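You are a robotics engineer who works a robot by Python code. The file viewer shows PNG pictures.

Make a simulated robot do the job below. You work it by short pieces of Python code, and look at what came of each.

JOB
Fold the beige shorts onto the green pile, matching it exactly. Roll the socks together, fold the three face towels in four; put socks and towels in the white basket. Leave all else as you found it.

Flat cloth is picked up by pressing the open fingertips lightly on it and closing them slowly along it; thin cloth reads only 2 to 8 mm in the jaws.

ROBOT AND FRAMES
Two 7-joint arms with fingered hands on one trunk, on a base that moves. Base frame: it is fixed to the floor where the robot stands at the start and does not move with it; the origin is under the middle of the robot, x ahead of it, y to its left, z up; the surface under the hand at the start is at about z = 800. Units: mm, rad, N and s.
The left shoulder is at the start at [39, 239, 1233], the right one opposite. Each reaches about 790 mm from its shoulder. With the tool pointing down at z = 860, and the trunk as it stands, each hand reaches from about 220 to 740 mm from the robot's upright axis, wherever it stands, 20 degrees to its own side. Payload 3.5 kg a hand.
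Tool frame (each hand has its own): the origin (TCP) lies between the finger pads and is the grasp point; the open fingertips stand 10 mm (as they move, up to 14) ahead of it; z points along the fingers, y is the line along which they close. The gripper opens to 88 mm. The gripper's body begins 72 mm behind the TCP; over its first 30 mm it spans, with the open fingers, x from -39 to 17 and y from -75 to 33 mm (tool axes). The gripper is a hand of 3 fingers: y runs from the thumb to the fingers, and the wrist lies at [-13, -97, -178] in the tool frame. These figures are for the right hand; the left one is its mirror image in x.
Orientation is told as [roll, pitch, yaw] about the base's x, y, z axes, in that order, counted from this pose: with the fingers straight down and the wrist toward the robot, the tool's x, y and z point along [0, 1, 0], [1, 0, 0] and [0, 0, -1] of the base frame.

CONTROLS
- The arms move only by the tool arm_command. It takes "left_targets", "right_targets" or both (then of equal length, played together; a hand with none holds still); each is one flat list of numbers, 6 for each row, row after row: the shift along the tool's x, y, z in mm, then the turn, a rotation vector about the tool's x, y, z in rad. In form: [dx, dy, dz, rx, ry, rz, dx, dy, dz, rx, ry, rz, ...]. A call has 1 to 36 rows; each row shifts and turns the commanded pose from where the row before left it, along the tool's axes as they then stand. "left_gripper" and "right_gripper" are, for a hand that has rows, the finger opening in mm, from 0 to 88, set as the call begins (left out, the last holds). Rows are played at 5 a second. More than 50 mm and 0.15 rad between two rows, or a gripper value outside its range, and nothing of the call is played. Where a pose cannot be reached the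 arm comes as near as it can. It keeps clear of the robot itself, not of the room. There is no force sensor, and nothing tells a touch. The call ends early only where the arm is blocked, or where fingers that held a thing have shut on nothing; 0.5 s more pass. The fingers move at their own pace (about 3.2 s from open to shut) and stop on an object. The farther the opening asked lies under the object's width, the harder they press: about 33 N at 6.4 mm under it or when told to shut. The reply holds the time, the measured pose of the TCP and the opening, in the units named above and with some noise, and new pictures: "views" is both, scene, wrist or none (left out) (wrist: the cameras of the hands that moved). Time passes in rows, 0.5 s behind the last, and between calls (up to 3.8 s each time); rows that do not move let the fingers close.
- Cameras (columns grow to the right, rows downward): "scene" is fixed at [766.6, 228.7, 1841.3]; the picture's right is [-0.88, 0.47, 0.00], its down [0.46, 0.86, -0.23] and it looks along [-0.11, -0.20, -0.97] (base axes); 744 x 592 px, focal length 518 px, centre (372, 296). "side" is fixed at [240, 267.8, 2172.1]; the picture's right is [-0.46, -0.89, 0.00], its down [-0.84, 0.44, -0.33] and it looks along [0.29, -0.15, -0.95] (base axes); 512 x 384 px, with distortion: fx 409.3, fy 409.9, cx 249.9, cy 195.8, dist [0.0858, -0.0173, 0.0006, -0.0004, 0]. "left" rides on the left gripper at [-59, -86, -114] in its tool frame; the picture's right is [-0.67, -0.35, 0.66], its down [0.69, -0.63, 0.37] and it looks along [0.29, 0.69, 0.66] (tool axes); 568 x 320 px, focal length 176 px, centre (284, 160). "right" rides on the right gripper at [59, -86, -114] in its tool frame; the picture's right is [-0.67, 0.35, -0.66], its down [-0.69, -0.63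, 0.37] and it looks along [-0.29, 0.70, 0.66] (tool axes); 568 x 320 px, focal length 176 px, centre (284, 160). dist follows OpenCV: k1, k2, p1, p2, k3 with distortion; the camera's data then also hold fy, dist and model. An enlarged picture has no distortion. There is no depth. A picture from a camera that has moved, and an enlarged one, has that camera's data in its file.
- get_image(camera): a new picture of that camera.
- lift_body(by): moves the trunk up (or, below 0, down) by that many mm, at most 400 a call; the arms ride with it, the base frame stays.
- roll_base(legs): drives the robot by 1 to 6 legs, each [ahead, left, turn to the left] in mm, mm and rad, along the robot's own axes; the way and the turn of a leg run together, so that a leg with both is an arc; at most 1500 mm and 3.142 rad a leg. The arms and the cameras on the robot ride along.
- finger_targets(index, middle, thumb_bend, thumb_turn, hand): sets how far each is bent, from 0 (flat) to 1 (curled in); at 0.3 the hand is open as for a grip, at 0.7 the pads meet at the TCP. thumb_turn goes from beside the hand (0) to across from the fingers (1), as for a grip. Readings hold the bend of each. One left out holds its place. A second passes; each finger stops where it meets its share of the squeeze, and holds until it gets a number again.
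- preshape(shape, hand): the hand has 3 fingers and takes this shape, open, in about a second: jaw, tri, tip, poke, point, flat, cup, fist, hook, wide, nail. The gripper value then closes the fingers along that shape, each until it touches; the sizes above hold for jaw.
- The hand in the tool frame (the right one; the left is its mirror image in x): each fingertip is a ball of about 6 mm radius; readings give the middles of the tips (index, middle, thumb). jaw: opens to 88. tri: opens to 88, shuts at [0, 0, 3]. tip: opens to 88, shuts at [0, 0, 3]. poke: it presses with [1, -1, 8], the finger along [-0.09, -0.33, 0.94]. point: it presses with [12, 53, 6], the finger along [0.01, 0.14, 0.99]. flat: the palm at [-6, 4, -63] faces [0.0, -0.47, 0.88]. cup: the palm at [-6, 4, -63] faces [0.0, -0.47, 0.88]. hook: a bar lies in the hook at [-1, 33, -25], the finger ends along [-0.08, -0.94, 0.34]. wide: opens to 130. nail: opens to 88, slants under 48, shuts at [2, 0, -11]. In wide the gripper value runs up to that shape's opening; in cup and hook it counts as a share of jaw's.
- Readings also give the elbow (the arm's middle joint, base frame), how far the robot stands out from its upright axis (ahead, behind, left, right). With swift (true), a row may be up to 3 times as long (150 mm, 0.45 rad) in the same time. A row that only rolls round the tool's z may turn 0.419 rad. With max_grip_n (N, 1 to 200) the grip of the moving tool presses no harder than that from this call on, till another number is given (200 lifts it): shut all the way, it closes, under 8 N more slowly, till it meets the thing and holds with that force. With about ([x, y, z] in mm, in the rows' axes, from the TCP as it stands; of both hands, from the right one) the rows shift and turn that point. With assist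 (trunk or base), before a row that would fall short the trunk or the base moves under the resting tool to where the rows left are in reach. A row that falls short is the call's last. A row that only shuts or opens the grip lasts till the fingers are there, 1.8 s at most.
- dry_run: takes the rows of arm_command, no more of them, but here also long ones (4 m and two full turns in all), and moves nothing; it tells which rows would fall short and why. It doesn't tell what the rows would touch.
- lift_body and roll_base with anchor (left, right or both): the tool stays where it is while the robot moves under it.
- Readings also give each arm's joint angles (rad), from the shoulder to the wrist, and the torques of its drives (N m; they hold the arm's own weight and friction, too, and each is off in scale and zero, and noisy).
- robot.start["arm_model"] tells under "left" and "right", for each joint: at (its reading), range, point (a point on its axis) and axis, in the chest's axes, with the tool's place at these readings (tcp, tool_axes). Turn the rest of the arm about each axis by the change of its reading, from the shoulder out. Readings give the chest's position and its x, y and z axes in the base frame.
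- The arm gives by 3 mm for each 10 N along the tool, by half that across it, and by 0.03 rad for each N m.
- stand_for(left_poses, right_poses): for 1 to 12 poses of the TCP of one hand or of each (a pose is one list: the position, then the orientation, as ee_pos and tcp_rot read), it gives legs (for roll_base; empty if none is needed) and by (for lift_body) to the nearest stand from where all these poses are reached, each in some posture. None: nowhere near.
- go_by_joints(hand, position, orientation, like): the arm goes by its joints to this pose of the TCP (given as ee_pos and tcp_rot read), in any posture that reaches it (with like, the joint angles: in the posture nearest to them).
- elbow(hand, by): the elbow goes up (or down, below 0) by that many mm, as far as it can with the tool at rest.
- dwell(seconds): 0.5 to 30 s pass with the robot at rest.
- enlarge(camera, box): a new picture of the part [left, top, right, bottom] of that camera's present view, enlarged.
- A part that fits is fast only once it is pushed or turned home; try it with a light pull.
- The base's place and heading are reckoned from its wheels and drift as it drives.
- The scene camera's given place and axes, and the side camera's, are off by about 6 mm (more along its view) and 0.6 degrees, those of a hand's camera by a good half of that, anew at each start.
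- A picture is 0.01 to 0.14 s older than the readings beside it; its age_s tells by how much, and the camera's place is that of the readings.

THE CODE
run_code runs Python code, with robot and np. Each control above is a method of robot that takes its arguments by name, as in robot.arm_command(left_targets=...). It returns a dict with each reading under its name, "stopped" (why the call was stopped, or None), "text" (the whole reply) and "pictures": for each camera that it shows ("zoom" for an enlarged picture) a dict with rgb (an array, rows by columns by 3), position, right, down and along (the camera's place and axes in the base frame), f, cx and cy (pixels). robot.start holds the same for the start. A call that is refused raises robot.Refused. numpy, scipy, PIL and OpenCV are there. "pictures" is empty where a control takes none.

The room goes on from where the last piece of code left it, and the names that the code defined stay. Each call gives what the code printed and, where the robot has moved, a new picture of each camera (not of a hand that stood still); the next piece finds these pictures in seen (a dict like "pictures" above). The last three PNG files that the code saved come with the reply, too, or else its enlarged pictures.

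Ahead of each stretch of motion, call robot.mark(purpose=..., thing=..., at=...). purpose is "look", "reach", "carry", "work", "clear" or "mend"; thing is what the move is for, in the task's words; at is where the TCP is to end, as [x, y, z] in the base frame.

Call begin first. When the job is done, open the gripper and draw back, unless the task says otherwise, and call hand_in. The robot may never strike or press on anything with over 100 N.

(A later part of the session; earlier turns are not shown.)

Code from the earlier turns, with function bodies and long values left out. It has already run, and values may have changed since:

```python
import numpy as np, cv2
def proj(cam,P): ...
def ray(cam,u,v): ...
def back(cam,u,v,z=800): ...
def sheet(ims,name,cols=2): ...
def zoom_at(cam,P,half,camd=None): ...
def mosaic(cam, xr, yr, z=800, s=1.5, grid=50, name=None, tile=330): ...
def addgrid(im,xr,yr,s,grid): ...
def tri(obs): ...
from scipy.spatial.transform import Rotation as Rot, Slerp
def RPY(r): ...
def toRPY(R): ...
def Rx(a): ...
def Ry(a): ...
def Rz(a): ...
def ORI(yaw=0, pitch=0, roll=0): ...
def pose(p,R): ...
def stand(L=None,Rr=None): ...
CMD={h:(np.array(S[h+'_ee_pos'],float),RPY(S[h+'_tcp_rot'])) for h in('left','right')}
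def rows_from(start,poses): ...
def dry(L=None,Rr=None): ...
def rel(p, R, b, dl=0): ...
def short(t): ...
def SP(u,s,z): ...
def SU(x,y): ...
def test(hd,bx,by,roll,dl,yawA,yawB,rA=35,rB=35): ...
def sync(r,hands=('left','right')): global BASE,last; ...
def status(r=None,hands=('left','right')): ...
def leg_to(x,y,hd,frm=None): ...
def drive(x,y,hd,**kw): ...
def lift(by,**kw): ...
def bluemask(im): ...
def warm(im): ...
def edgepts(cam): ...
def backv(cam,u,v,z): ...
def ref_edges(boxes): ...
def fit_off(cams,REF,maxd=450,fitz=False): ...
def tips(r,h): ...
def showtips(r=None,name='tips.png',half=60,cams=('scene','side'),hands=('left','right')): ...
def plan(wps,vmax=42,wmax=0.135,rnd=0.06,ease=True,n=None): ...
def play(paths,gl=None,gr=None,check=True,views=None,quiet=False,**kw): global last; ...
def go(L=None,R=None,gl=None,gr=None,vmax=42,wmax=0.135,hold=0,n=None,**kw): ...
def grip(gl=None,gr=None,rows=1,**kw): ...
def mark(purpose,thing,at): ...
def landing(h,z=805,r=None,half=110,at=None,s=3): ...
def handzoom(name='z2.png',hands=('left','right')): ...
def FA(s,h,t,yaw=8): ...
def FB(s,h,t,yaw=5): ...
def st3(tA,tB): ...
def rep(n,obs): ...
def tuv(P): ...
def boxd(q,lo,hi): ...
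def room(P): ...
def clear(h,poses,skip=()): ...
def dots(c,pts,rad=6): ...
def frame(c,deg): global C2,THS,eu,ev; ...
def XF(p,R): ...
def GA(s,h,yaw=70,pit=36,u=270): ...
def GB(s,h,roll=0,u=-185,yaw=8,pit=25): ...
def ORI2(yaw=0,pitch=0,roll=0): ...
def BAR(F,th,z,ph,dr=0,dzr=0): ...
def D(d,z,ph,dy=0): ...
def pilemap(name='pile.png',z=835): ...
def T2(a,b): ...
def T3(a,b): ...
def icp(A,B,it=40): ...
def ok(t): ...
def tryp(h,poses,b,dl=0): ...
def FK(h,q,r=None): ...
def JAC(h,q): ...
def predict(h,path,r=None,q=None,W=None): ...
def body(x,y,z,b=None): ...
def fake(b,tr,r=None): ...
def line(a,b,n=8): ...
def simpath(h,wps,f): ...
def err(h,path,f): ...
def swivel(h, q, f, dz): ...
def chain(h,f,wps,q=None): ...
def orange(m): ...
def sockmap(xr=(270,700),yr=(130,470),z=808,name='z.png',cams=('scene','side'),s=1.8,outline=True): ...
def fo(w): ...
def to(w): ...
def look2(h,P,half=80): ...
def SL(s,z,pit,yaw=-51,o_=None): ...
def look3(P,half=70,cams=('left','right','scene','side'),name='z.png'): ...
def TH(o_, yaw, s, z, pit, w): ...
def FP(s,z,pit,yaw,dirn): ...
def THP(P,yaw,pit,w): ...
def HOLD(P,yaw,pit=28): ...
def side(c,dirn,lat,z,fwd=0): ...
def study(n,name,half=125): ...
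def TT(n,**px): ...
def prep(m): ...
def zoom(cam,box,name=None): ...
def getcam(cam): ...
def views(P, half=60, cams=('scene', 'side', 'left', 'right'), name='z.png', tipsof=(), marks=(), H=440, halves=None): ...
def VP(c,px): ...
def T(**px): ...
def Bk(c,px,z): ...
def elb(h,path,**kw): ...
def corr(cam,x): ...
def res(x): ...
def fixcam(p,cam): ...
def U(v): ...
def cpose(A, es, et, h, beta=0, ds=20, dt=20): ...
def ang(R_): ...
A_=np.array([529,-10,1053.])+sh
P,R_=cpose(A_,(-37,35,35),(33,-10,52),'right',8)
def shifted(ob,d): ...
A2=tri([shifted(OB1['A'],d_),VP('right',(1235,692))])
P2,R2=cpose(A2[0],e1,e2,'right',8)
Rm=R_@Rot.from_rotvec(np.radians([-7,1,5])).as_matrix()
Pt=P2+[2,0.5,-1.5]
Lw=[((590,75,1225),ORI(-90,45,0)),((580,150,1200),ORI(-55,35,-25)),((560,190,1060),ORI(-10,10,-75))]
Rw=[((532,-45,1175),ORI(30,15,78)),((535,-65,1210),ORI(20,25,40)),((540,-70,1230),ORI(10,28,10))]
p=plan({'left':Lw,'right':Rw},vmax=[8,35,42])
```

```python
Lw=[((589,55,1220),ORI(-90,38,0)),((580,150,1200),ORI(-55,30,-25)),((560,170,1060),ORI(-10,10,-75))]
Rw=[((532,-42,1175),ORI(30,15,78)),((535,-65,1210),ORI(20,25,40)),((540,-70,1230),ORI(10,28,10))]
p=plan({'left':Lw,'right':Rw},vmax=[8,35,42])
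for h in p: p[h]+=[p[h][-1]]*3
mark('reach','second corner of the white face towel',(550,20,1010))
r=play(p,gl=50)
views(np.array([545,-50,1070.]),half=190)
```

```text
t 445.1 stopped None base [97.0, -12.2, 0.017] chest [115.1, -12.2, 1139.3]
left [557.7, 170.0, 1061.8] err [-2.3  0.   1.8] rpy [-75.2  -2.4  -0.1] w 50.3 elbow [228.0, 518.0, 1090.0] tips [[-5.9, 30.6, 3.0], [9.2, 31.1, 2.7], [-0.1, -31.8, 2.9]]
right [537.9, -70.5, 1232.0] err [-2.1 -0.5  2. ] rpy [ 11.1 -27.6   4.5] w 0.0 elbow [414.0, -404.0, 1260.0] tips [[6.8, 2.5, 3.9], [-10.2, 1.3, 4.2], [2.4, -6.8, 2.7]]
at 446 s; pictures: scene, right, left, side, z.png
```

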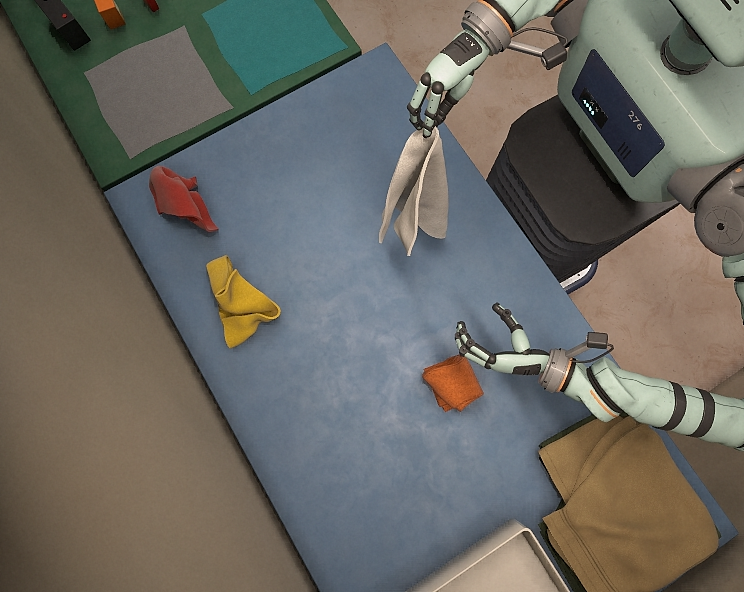

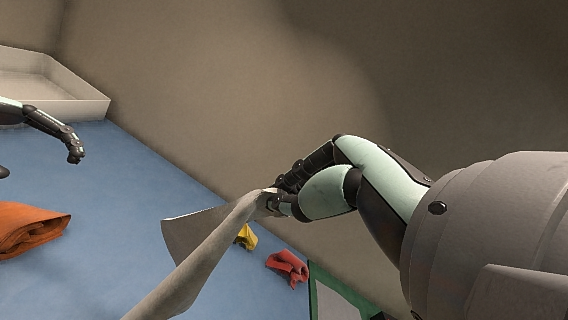

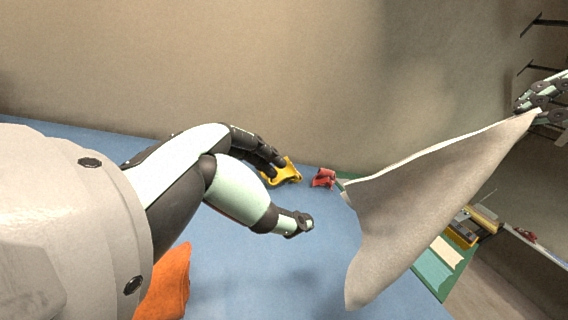

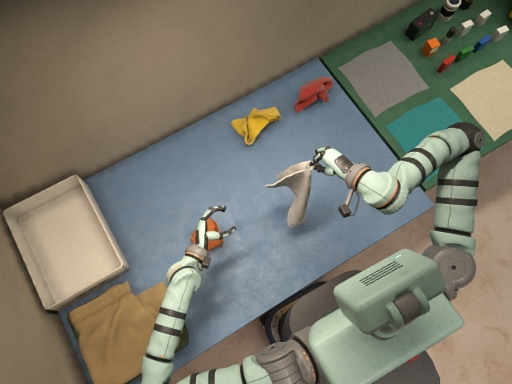

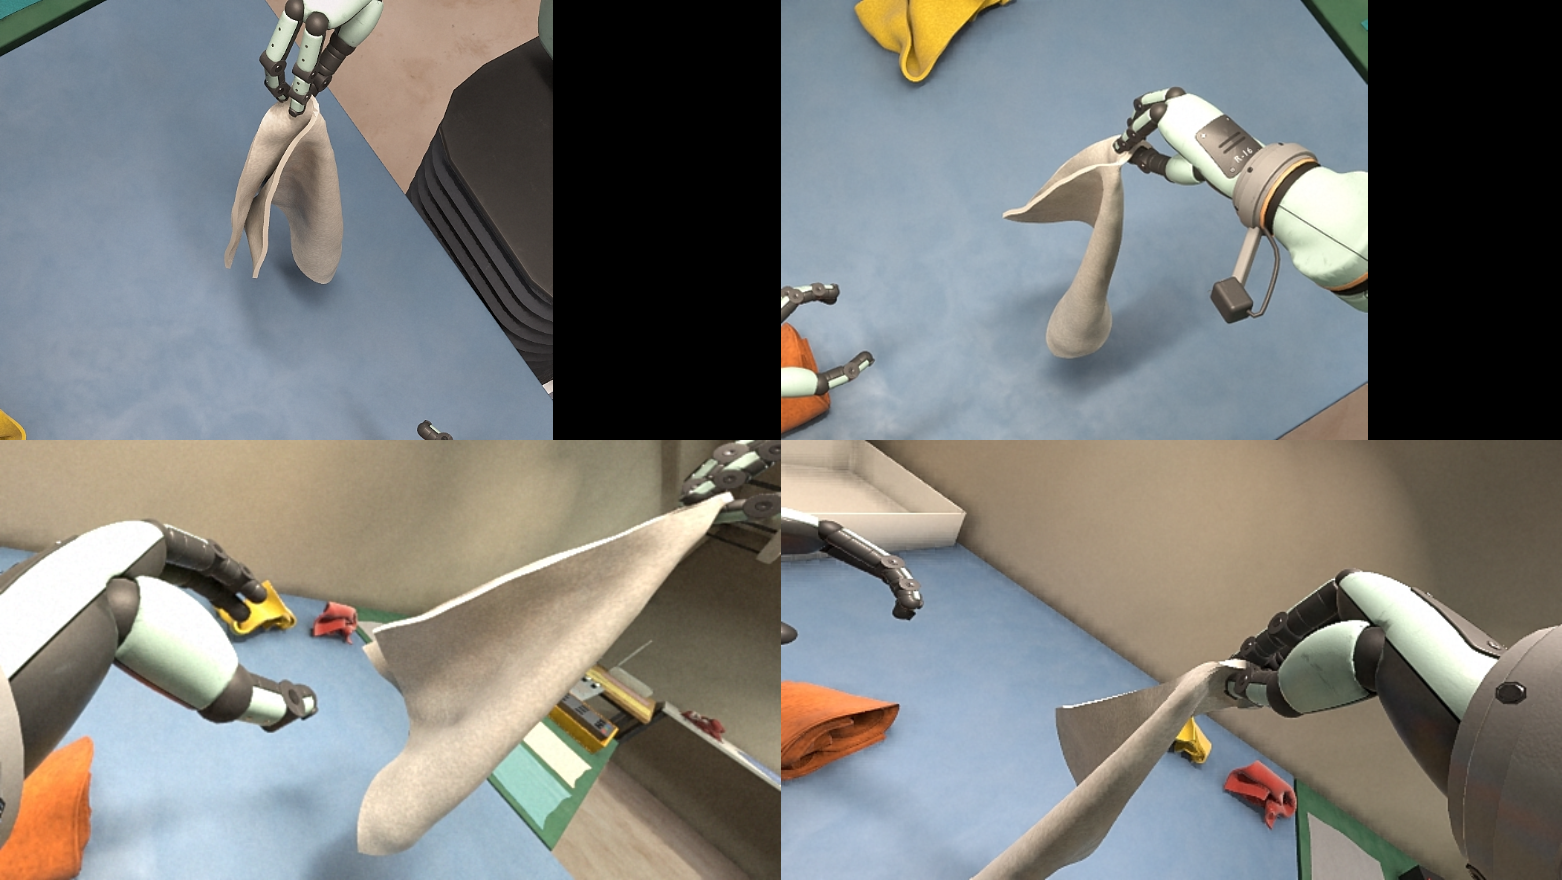

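```python
print('B',T(scene=(257,277),side=(1004,215),left=(375,630),right=(1056,709)))
print('D',T(scene=(228,267),left=(364,646)))
views(np.array([590,-10,1020.]),half=70)
```

```text
B (array([ 593.2,    6.9, 1056.8]), [24.7, 11.3, 24.7, 14.9])
D (array([ 612.1,  -33.2, 1016.7]), [24.9, 24.9])
at 450 s; pictures: z.png
```

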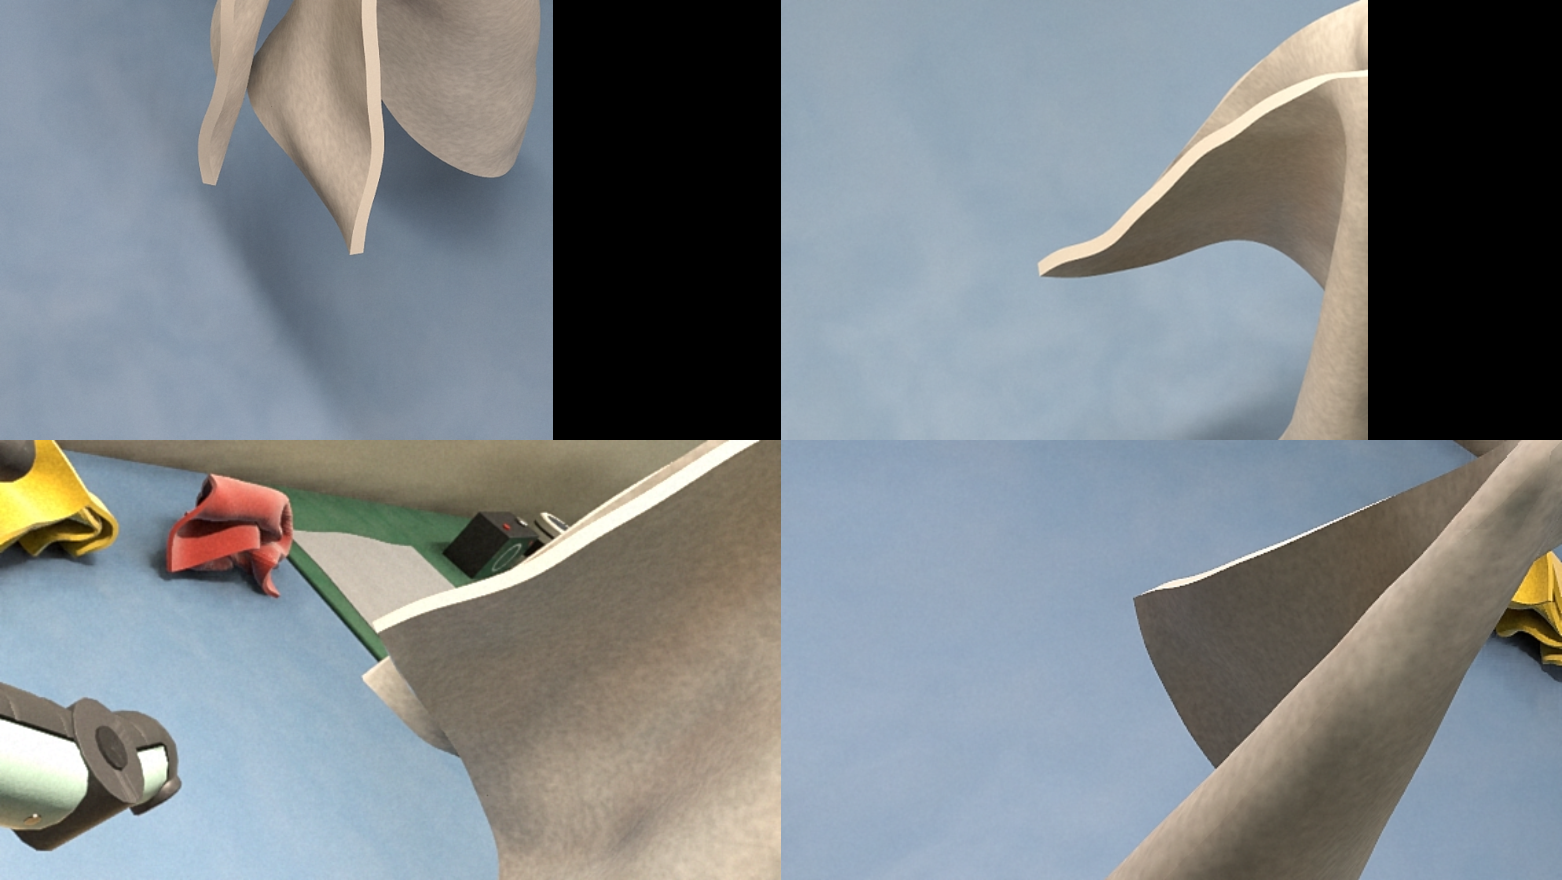

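```python
print('B',T(scene=(357,253),side=(1040,269),left=(378,628),right=(1136,597)),T(scene=(357,253),left=(378,628)),T(left=(378,628),right=(1136,597)))
print('D',T(scene=(209,184),left=(364,677)))
print('edgeAB',T(scene=(377,130),side=(1105,243),left=(500,582)),T(side=(1190,155),left=(640,510)))
print('edgeBC',T(scene=(252,92),side=(1240,240),left=(490,810)), T(left=(420,695),right=(1160,675)),T(left=(455,750),right=(1190,730)))
views(np.array([590,-10,1020.]),half=70)
```

```text
B (array([ 582.4,   13.4, 1037.5]), [5.3, 5.4, 7.2, 5.0]) (array([ 582.3,   19. , 1039.5]), [5.0, 5.0]) (array([ 590.6,   11.6, 1033.3]), [0.5, 0.5])
D (array([602.3, -36.4, 998.3]), [3.6, 3.6])
edgeAB (array([ 568.8,   -2.8, 1069.4]), [8.9, 2.4, 11.1]) (array([ 574.1,  -31.6, 1099.7]), [3.6, 3.6])
edgeBC (array([565.2, -64.8, 986.9]), [3.1, 5.7, 8.6]) (array([ 580. ,  -10.2, 1021.6]), [3.0, 3.0]) (array([ 572.1,  -28. , 1013.1]), [8.0, 8.0])
at 454 s; pictures: z.png
```

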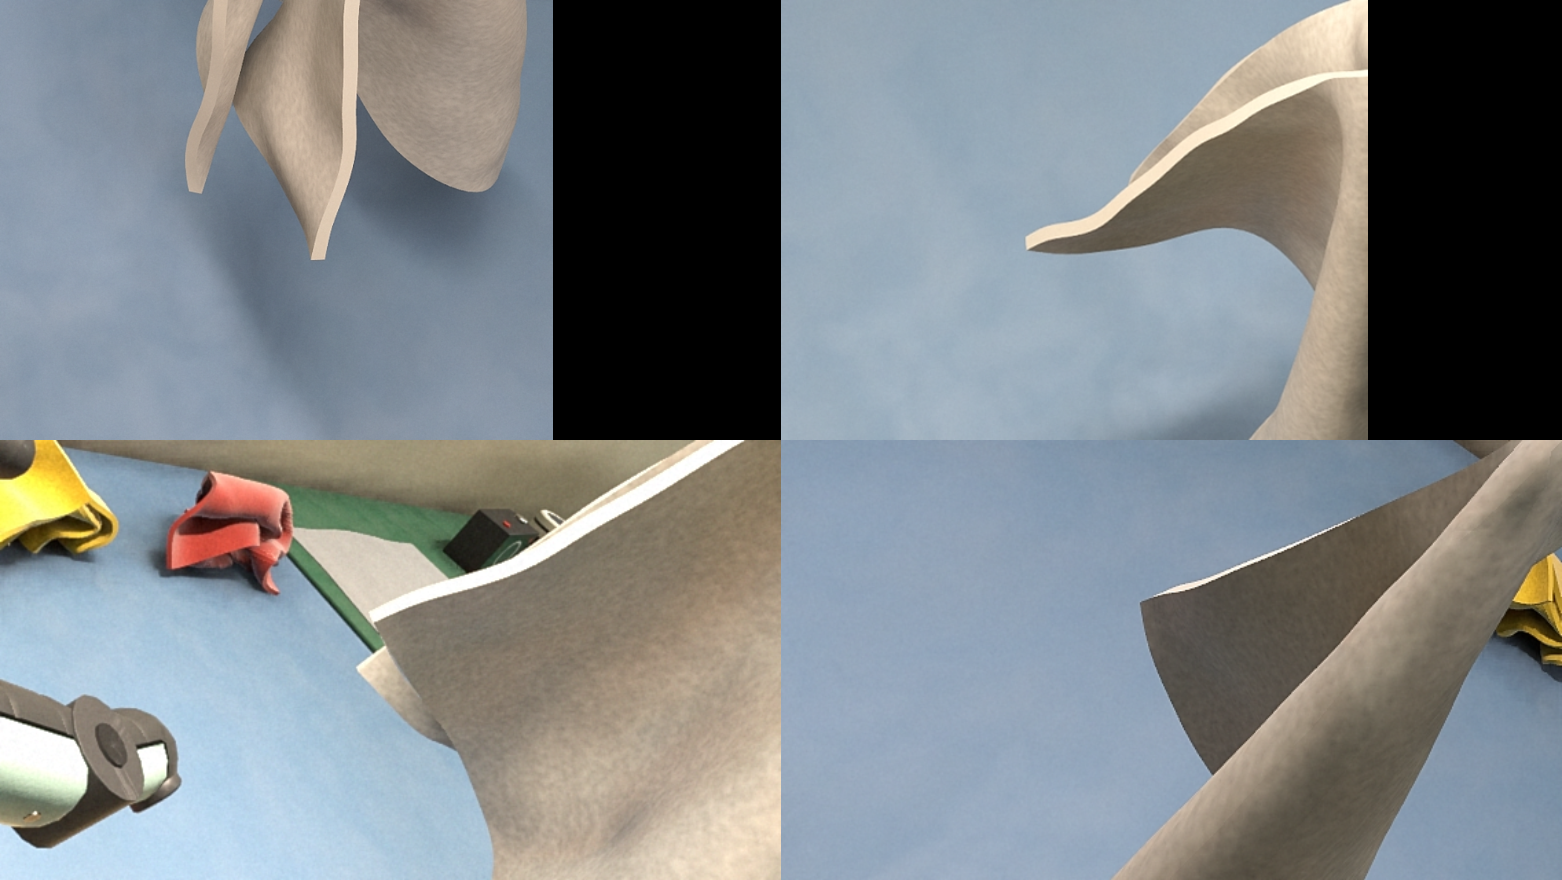

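```python
views(np.array([590,-10,1020.]),half=70)
```

```text
at 454 s; pictures: z.png
```

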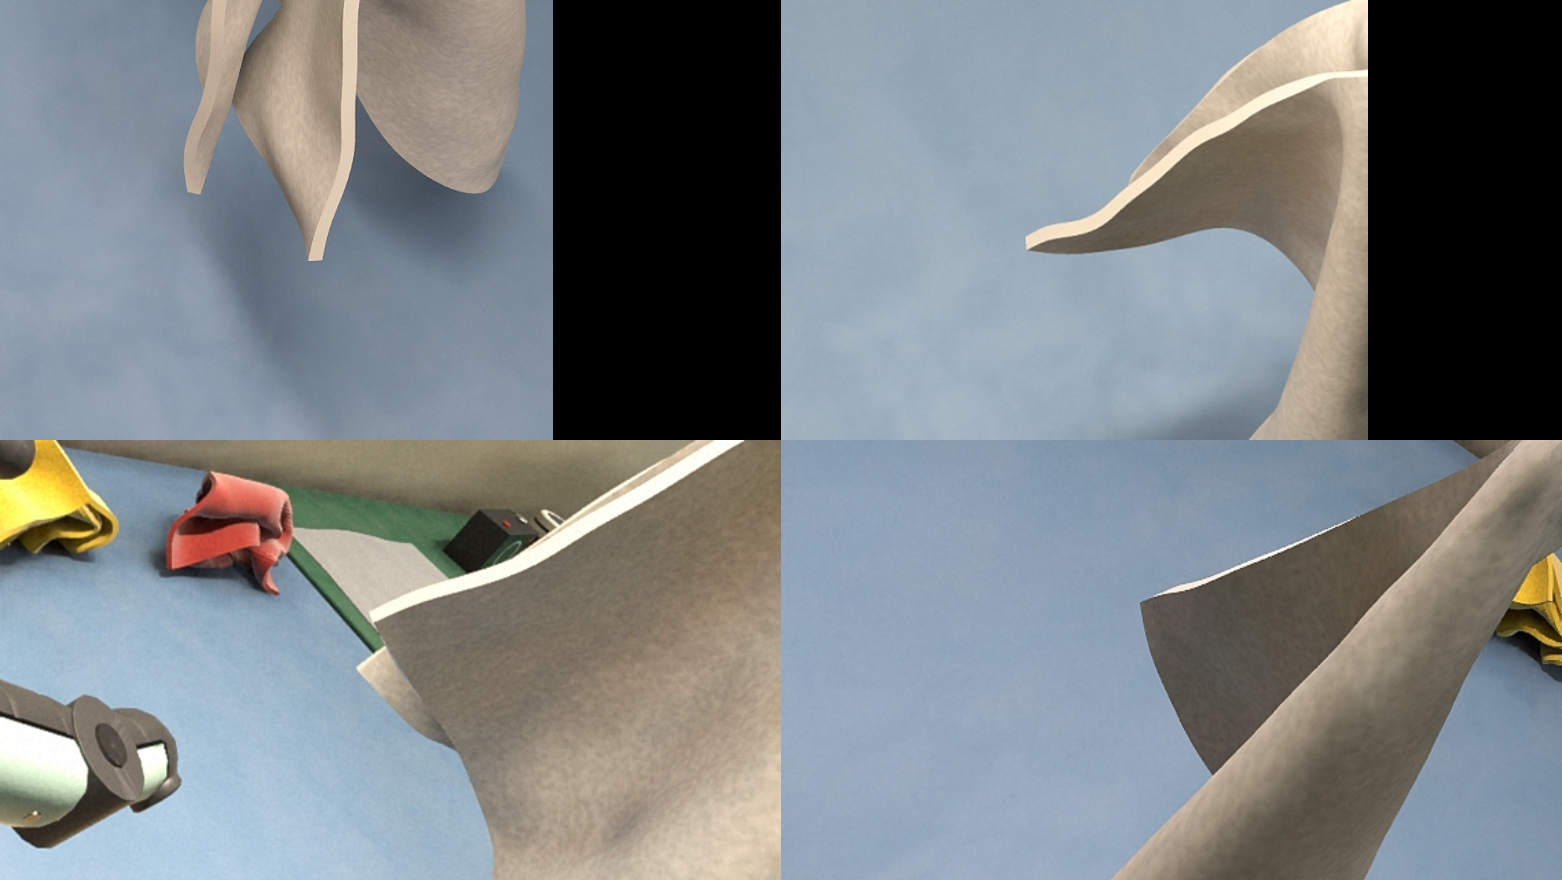

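```python
Bc=T(scene=(315,260),side=(1026,243),left=(375,616),right=(1142,601)); print('B',Bc)
print('D',T(scene=(194,192),left=(358,669)))
def rayof(c,px): cam,uv=VP(c,px); return ray(cam,*uv)
def edge3(c1,p1,c2,poly):
    # point p1 in camera c1 against a polyline in camera c2
    best=None; poly=np.array(poly,float)
    for a,b in zip(poly[:-1],poly[1:]):
        for t in np.linspace(0,1,25):
            P,e=tri([VP(c1,p1),VP(c2,a+(b-a)*t)])
            if best is None or e[0]<best[1]: best=(P,e[0])
    return best
for px in ((420,598),(480,581),(540,556)): print('AB',edge3('left',px,'side',[(1026,243),(1050,230),(1090,221),(1135,182),(1190,140)]),edge3('left',px,'scene',[(315,260),(325,228),(346,160),(350,80),(351,0)]))
for px in ((395,660),(420,697),(455,745)): print('BC',edge3('left',px,'side',[(1028,250),(1070,254),(1130,245),(1200,230)]),edge3('left',px,'scene',[(309,258),(292,210),(262,155),(233,105)]))
```

```text
B (array([ 590.3,   10.3, 1034.1]), [1.0, 2.1, 3.7, 1.2])
D (array([606.7, -37.4, 996.8]), [2.5, 2.5])
AB (array([ 584.7,   13.9, 1050. ]), 1.3) (array([ 588.1,    9.7, 1048.5]), 0.0)
AB (array([ 579.5,    8.1, 1064.2]), 0.0) (array([ 581.4,    3.7, 1062.9]), 0.0)
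AB (array([ 573.3,    6.1, 1080.1]), 0.0) (array([ 5.7600e+02, -1.0000e+00,  1.0784e+03]), 0.1)
BC (array([ 584.1,    2.9, 1026.7]), 0.0) (array([ 586.7,   -2.8, 1024.1]), 0.1)
BC (array([ 579.5,  -17.8, 1015.7]), 0.0) (array([ 582.4,  -25.2, 1012.4]), 0.0)
BC (array([574.7, -50.2, 999.7]), 1.6) (array([577.3, -61. , 994.3]), 0.7)
at 454 s; pictures: none, as the robot has not moved
```

```python
P,R_=cpose((590.3,10.3,1034.1),(-9,-31,-16),(-12,-6,36),'left',12,ds=20,dt=21); print(P,R_.round(2))
P=P+[2,0,-2]
p=plan({'left':[(P-R_[:,2]*55,R_),(P,R_)]},vmax=[42,20])
print(len(p['left']),elb('left',p['left']))
mark('reach','second corner of the white face towel',P)
r=play(p,gl=36,max_grip_n=15)
views(P,half=60,tipsof=('left',))
```

```text
[ 578.4768093   -11.28300368 1044.14049443] [[ 0.31  0.89 -0.32]
 [ 0.15 -0.38 -0.91]
 [-0.94  0.23 -0.25]]
8 ('elbow end', [365.0, 395.0, 987.0], 'q', [0.86, 0.77, -0.64, 1.84, 2.07, -0.58, 0.56], 'min clear', [('pile', (81, 6, 'elbow')), ('table', (129, 6, 'elbow'))])
t 456.0 stopped None base [97.0, -12.2, 0.017] chest [116.1, -13.1, 1138.7]
left [578.8, -12.5, 1044.6] err [-1.7 -1.2  2.5] rpy [-75.  -13.4 -22.8] w 36.0 elbow [364.0, 398.0, 992.0] tips [[-4.7, 24.3, 4.6], [9.0, 23.7, 3.2], [-0.4, -25.5, 1.9]]
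at 456 s; pictures: scene, left, side, z.png
```

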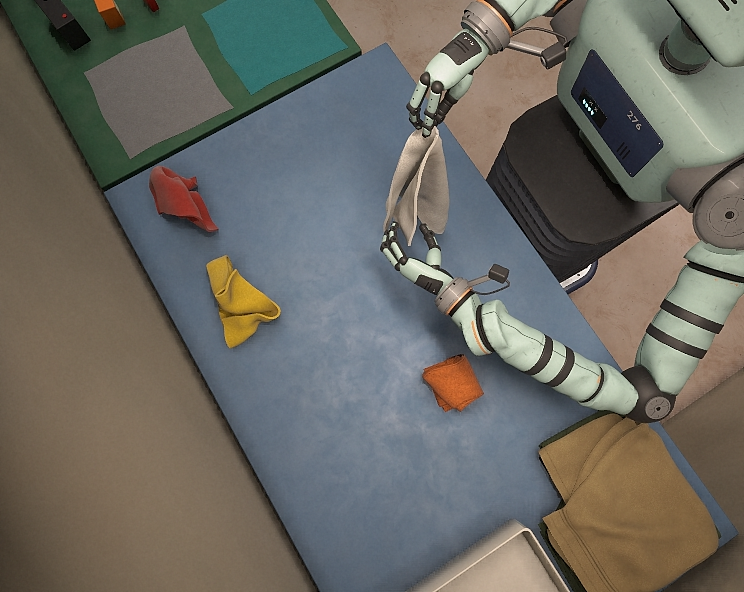

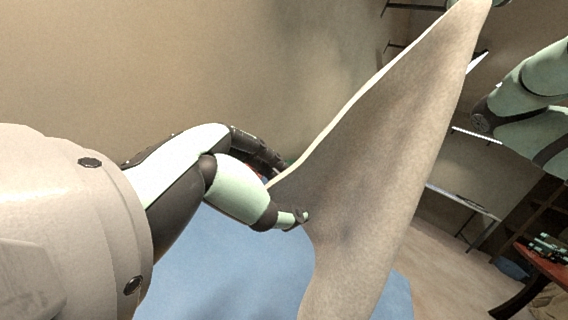

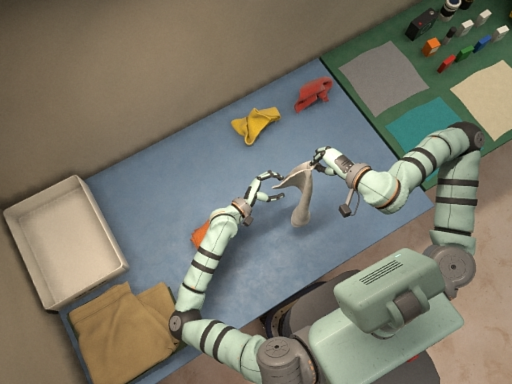

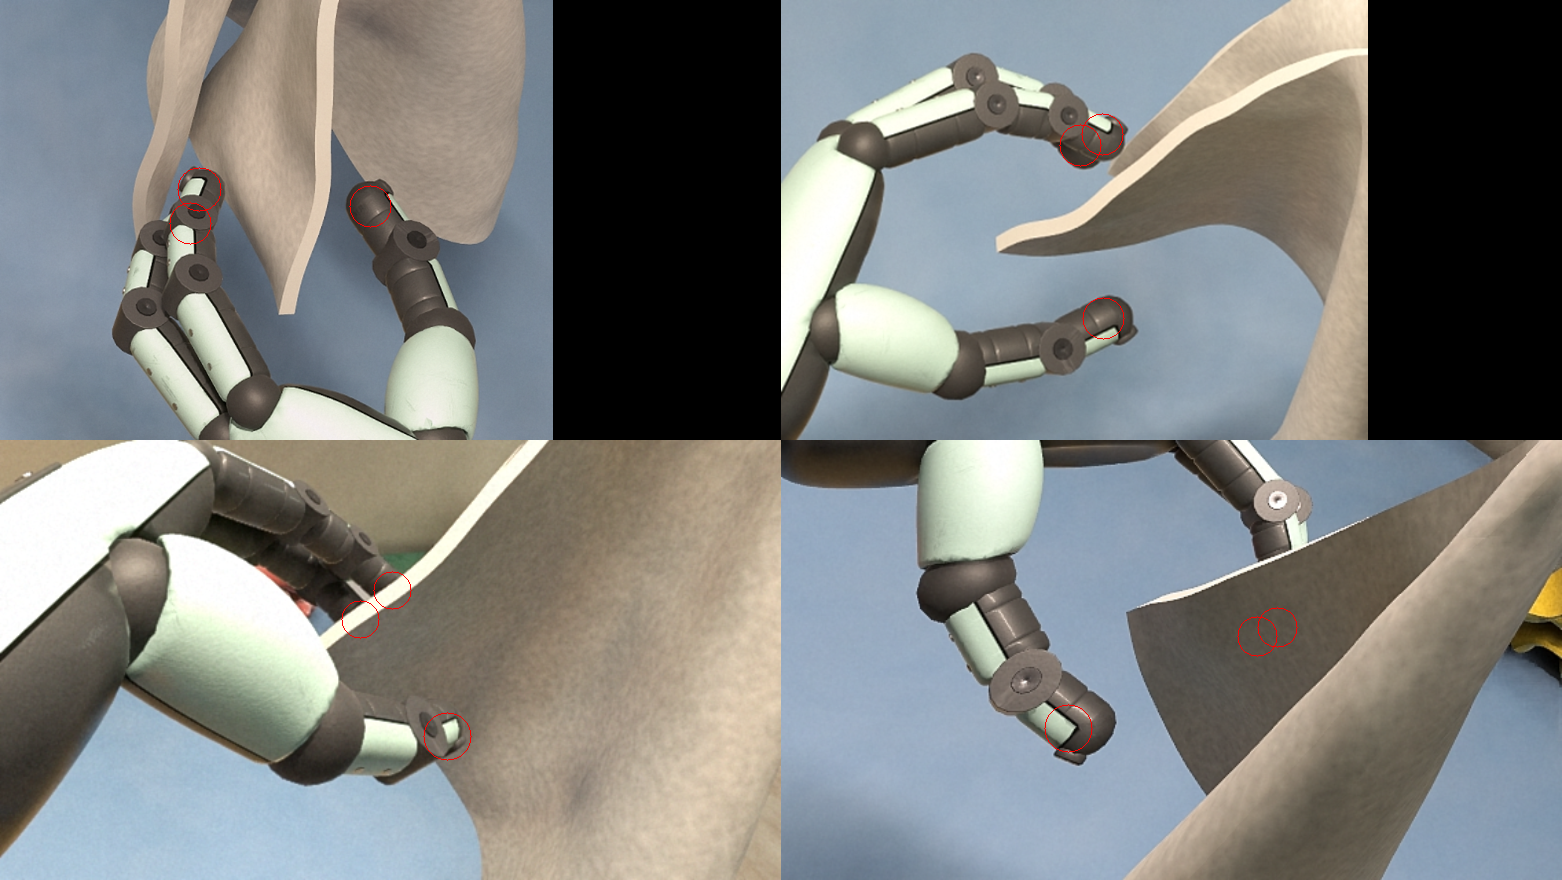

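```python
r=grip(gl=0,rows=1,max_grip_n=15)
print(np.linalg.norm(np.array(r['left_ee_pos'])-r['right_ee_pos']))
Lw=[((545,60,1060),ORI(-10,10,-45)),((500,120,1095),ORI(0,15,-10))]
Rw=[((520,-72,1180),ORI(5,22,10)),((500,-75,1095),ORI(0,15,10))]
p=plan({'left':Lw,'right':Rw},vmax=30)
print(len(p['left']),[round(np.linalg.norm(a[0]-b[0])) for a,b in zip(p['left'],p['right'])],elb('left',p['left']),elb('right',p['right']),sep='\n')
mark('work','white face towel',(500,120,1095))
for h in p: p[h]+=[p[h][-1]]*2
r=play(p)
views(np.array([500,22,1000.]),half=170)
```

```text
t 458.4 stopped None base [97.0, -12.2, 0.017] chest [116.0, -13.0, 1138.7]
left [578.7, -12.4, 1044.1] err [-1.8 -1.1  2. ] rpy [-75.1 -13.4 -22.8] w 0.0 elbow [364.0, 398.0, 991.0] tips [[-5.3, 1.7, 3.0], [7.6, 1.7, 3.7], [-1.0, -10.1, 2.7]]
201.0663074709436
12
[199, 193, 187, 182, 180, 178, 175, 173, 177, 184, 192, 195]
('elbow end', [414.0, 388.0, 1074.0], 'q', [1.18, 0.83, -0.4, 2.51, 2.14, -2.83, 2.69], 'min clear', [('pile', (89, 0, 'elbow')), ('table', (138, 0, 'elbow'))])
('elbow end', [436.0, -390.0, 1224.0], 'q', [1.75, 1.0, -1.05, 2.51, 1.8, -2.19, 2.69], 'min clear', [('table2', (360, 11, 'elbow')), ('table', (366, 11, 'elbow'))])
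Traceback (most recent call last):
  File "code186", line 9, in <module>
    r=play(p)
  File "code16", line 30, in play
    if 'every row is in reach' not in t: raise RuntimeError(t)
                                         ^^^^^^^^^^^^^^^^^^^^^
RuntimeError: left hand would fall short: row 10, 11 (row 10: joint 4 at its end (1 is at the shoulder); short by 14.0 mm and 0.105 rad; another posture of the arm reaches the last pose; with assist the robot looks for a place from which the rows are in reach)
left fingertips at the last pose, as now bent (base frame): [[501.0, 112.0, 1096.0], [501.0, 126.0, 1093.0], [489.0, 117.0, 1092.0]]
right fingertips at the last pose, as now bent (base frame): [[501.0, -68.0, 1095.0], [500.0, -84.0, 1092.0], [492.0, -72.0, 1093.0]]
at 459 s; pictures: scene, left, side
```

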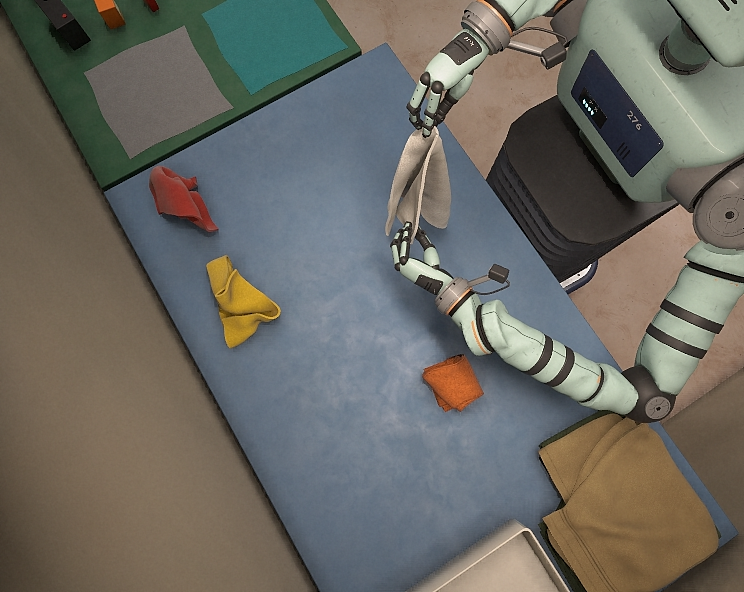

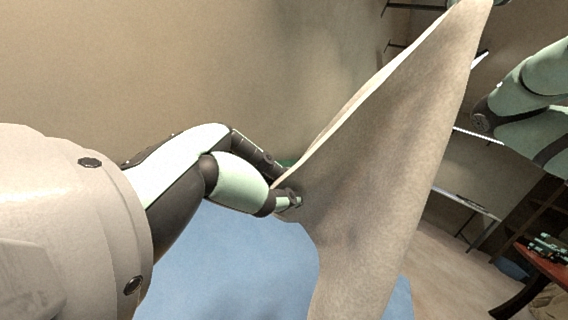

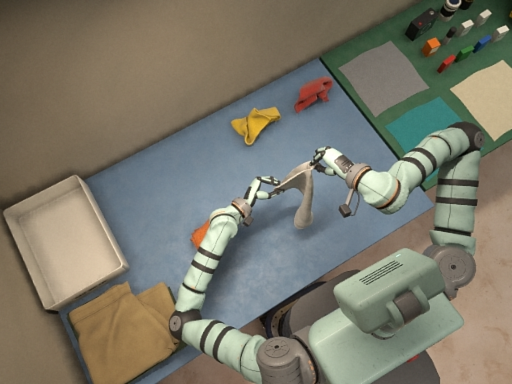

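```python
for X,Z,pit in ((590,1080,25),(600,1075,25),(580,1075,32)):
    Lw=[((585,55,1055),ORI(-12,12,-45)),((X,118,Z),ORI(0,pit,-12))]
    Rw=[((565,-72,1175),ORI(5,25,10)),((X,-80,Z),ORI(0,pit,10))]
    p=plan({'left':Lw,'right':Rw},vmax=30)
    print(len(p['left']),[round(np.linalg.norm(a[0]-b[0])) for a,b in zip(p['left'],p['right'])],elb('left',p['left']),elb('right',p['right']),sep='\n')
```

```text
12
[199, 192, 185, 180, 177, 174, 171, 172, 177, 185, 195, 198]
('elbow end', [384.0, 438.0, 1166.0], 'q', [1.44, 1.18, -0.98, 2.39, 1.2, -1.77, 2.2], 'min clear', [('pile', (89, 0, 'elbow')), ('table', (138, 0, 'elbow'))])
('elbow end', [441.0, -399.0, 1165.0], 'q', [1.54, 0.97, -1.05, 2.33, 1.3, -2.05, 2.4], 'min clear', [('table2', (301, 11, 'elbow')), ('table', (307, 11, 'elbow'))])
12
[199, 192, 185, 180, 177, 174, 171, 172, 177, 185, 195, 198]
('elbow end', [385.0, 436.0, 1161.0], 'q', [1.42, 1.16, -0.99, 2.36, 1.16, -1.73, 2.17], 'min clear', [('pile', (89, 0, 'elbow')), ('table', (138, 0, 'elbow'))])
('elbow end', [441.0, -399.0, 1158.0], 'q', [1.51, 0.96, -1.05, 2.3, 1.26, -2.01, 2.35], 'min clear', [('table2', (294, 11, 'elbow')), ('table', (300, 11, 'elbow'))])
13
[199, 193, 186, 181, 177, 175, 172, 171, 173, 179, 187, 195, 198]
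('elbow end', [386.0, 436.0, 1137.0], 'q', [1.33, 1.13, -0.95, 2.48, 1.05, -1.91, 2.3], 'min clear', [('pile', (88, 0, 'elbow')), ('table', (137, 0, 'elbow'))])
('elbow end', [444.0, -394.0, 1157.0], 'q', [1.52, 0.94, -1.13, 2.41, 1.19, -2.17, 2.54], 'min clear', [('table2', (295, 12, 'elbow')), ('table', (299, 12, 'elbow'))])
at 459 s; pictures: none, as the robot has not moved
```

```python
X,Z,pit=600,1075,25
Lw=[((590,62,1055),ORI(-12,12,-45)),((X,118,Z),ORI(0,pit,-12))]
Rw=[((570,-76,1175),ORI(5,25,10)),((X,-80,Z),ORI(0,pit,10))]
p=plan({'left':Lw,'right':Rw},vmax=30)
mark('work','white face towel',(X,118,Z))
for h in p: p[h]+=[p[h][-1]]*2
r=play(p)
views(np.array([600,20,980.]),half=170)
```

```text
t 461.6 stopped None base [97.0, -12.2, 0.017] chest [116.5, -12.8, 1137.2]
left [597.9, 117.1, 1077.4] err [-2.1 -0.9  2.4] rpy [-13.3 -24.4   6. ] w 0.0 elbow [384.0, 435.0, 1169.0] tips [[-5.9, 1.3, 3.6], [7.6, 1.7, 3.7], [-1.2, -11.5, 3.0]]
right [597.4, -80.8, 1077.4] err [-2.6 -0.8  2.4] rpy [ 11.1 -24.6  -4.7] w 0.0 elbow [440.0, -399.0, 1160.0] tips [[6.8, 2.5, 3.9], [-10.2, 1.3, 4.2], [2.4, -6.8, 2.7]]
at 462 s; pictures: scene, right, left, side, z.png
```

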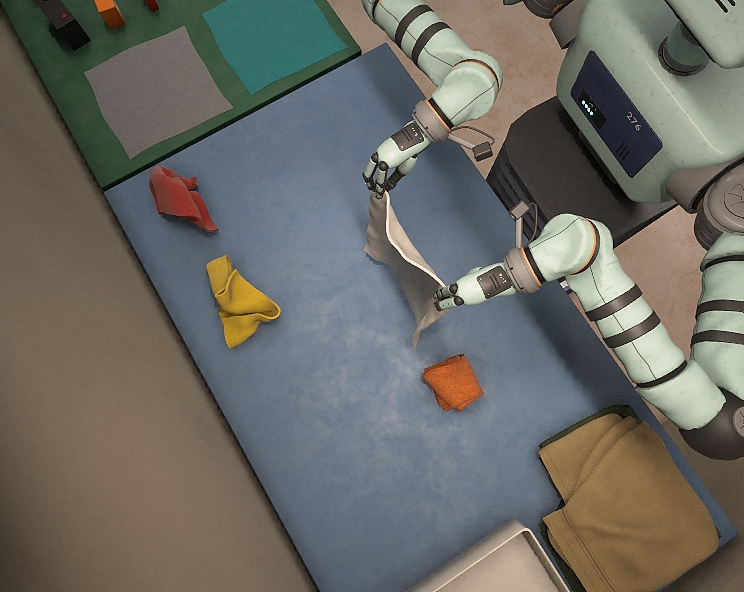

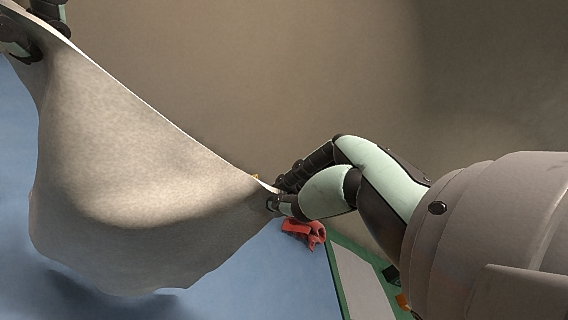

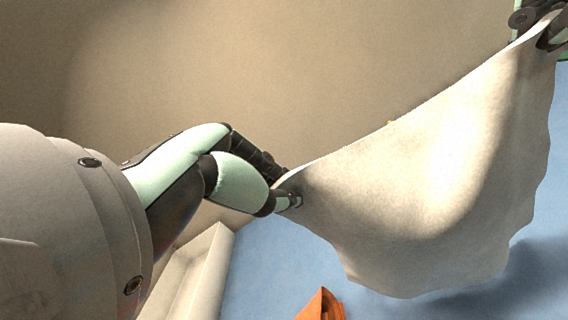

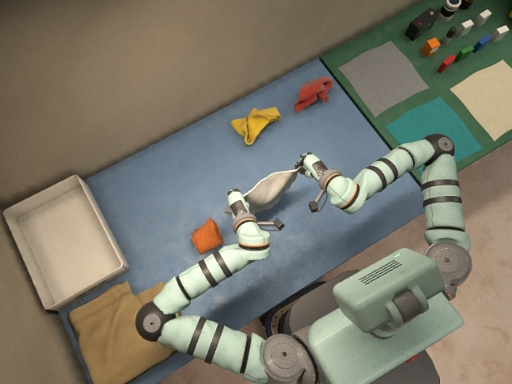

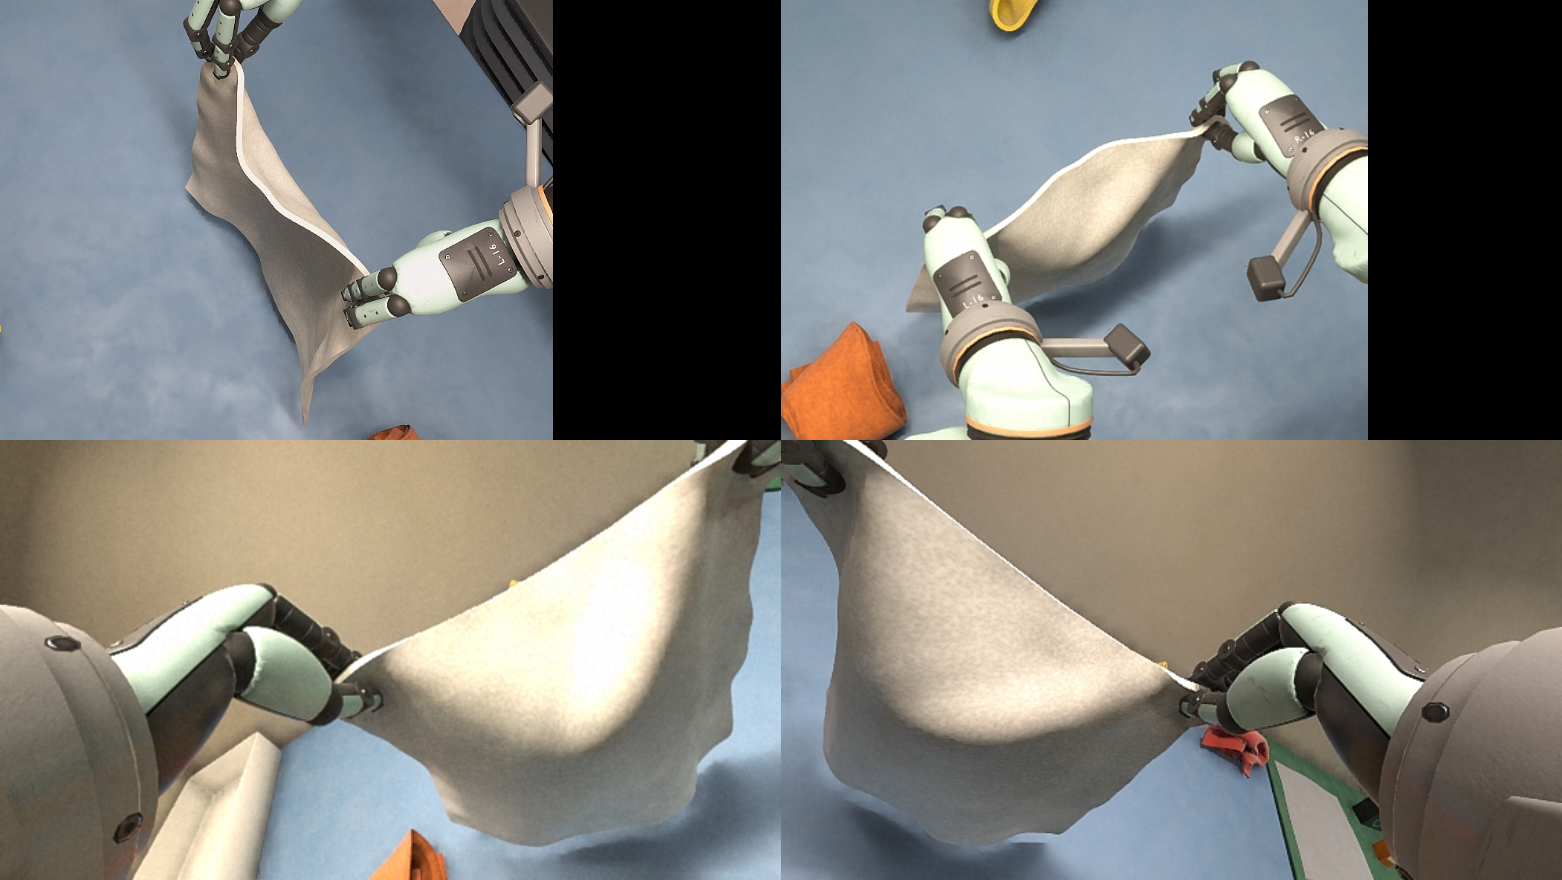

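```python
views(np.array([600,20,980.]),half=170)
print('BL',T(scene=(304,422),side=(906,310),left=(450,820)),'BR',T(scene=(186,190),right=(1058,833)))
print('midtop',edge3('side',(1090,150),'scene',[(240,130),(240,160),(255,190),(280,215),(320,235)]))
```

```text
BL (array([639.7, 157.7, 852.5]), [1.8, 5.4, 3.8]) BR (array([629.1, -83.3, 827.1]), [1.0, 1.0])
midtop (array([ 619.2,    2.9, 1064.2]), 0.1)
at 464 s; pictures: z.png
```

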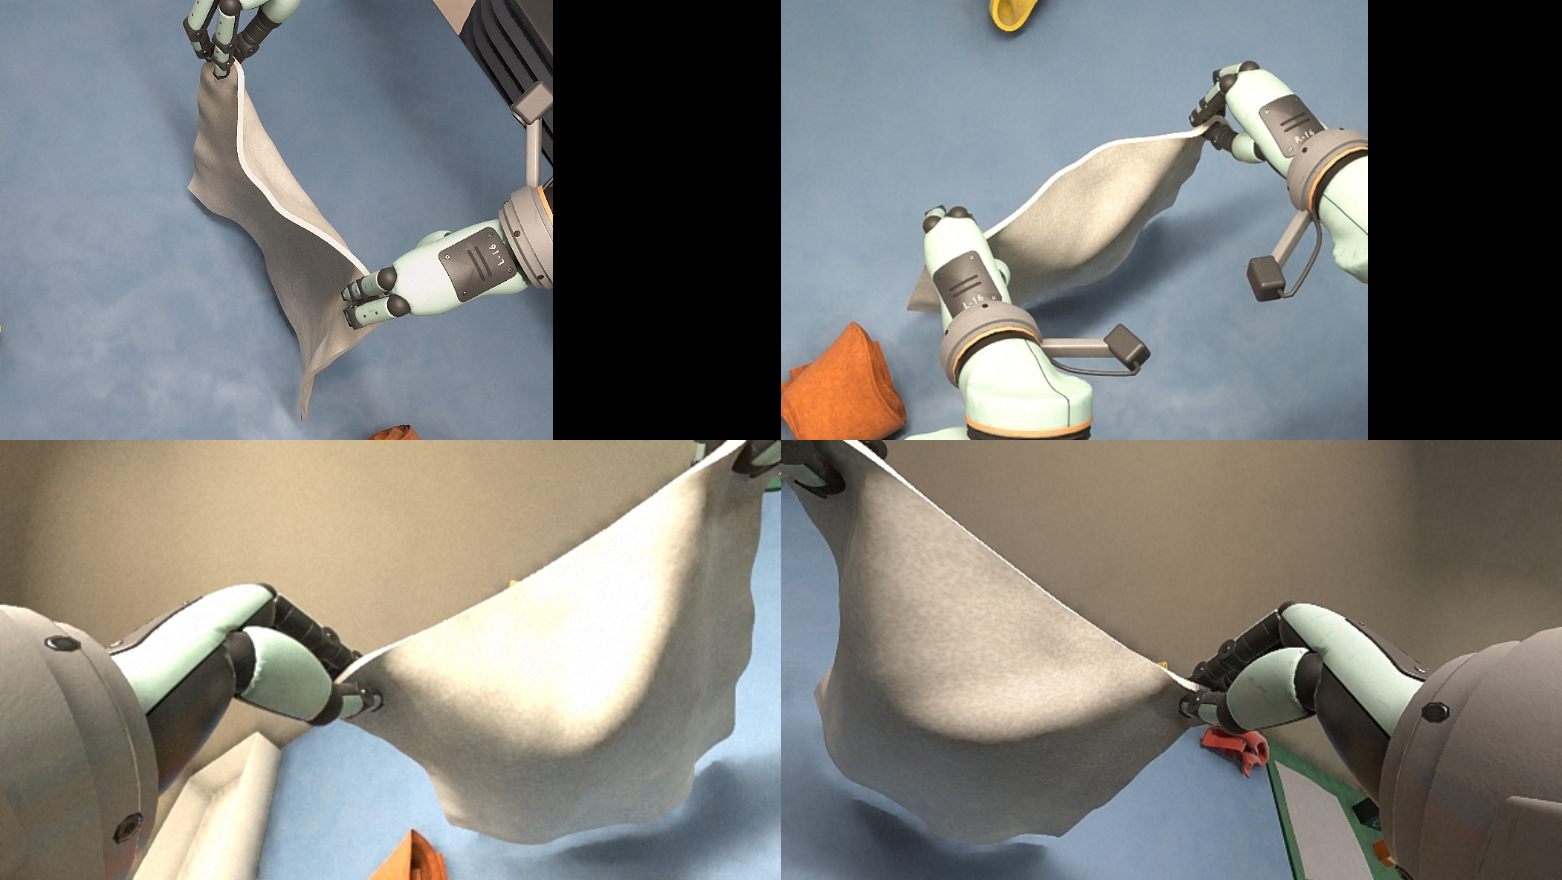

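```python
yl,yr=100,-107
def both(x,z,pit,dz=16,dx=0): return ((x,yl,z),ORI(0,pit,-12)),((x+dx,yr,z+dz),ORI(0,pit,10))
W=[both(562,1052,22),both(600,1000,20),both(685,925,20,14),both(668,888,26,10,-4),both(632,862,30,4,-8)]
p=plan({'left':[w[0] for w in W],'right':[w[1] for w in W]},vmax=[16,20,22,18,18])
print(len(p['left']),elb('left',p['left']),elb('right',p['right']),clear('left',p['left']),sep='\n')
mark('work','white face towel',(610,yl,825))
r=play(p)
views(np.array([650,0,820.]),half=150)
```

```text
19
('elbow end', [377.0, 405.0, 1014.0], 'q', [1.0, 0.87, -1.26, 2.06, 0.28, -1.48, 2.24], 'min clear', [('sock', (99, 18, 'w')), ('pile', (107, 18, 'elbow'))])
('elbow end', [391.0, -416.0, 1008.0], 'q', [0.98, 0.85, -1.24, 2.1, 0.32, -1.62, 2.25], 'min clear', [('table', (113, 18, 'w')), ('table2', (149, 18, 'elbow'))])
(92, 18, 'palm', 'table')
t 468.4 stopped None base [97.0, -12.2, 0.017] chest [115.9, -13.2, 1138.7]
left [629.6, 98.0, 863.4] err [-2.4 -2.   1.4] rpy [-14.  -29.1   7.4] w 0.0 elbow [374.0, 404.0, 1013.0] tips [[-5.9, 1.3, 3.6], [7.6, 1.7, 3.7], [-1.2, -11.5, 3.0]]
right [622.6, -108.1, 869.0] err [-1.4 -1.1  3. ] rpy [ 11.8 -29.6  -5.9] w 0.0 elbow [387.0, -418.0, 1006.0] tips [[6.8, 2.5, 3.9], [-10.2, 1.3, 4.2], [2.4, -6.8, 2.7]]
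at 469 s; pictures: scene, right, left, side, z.png
```

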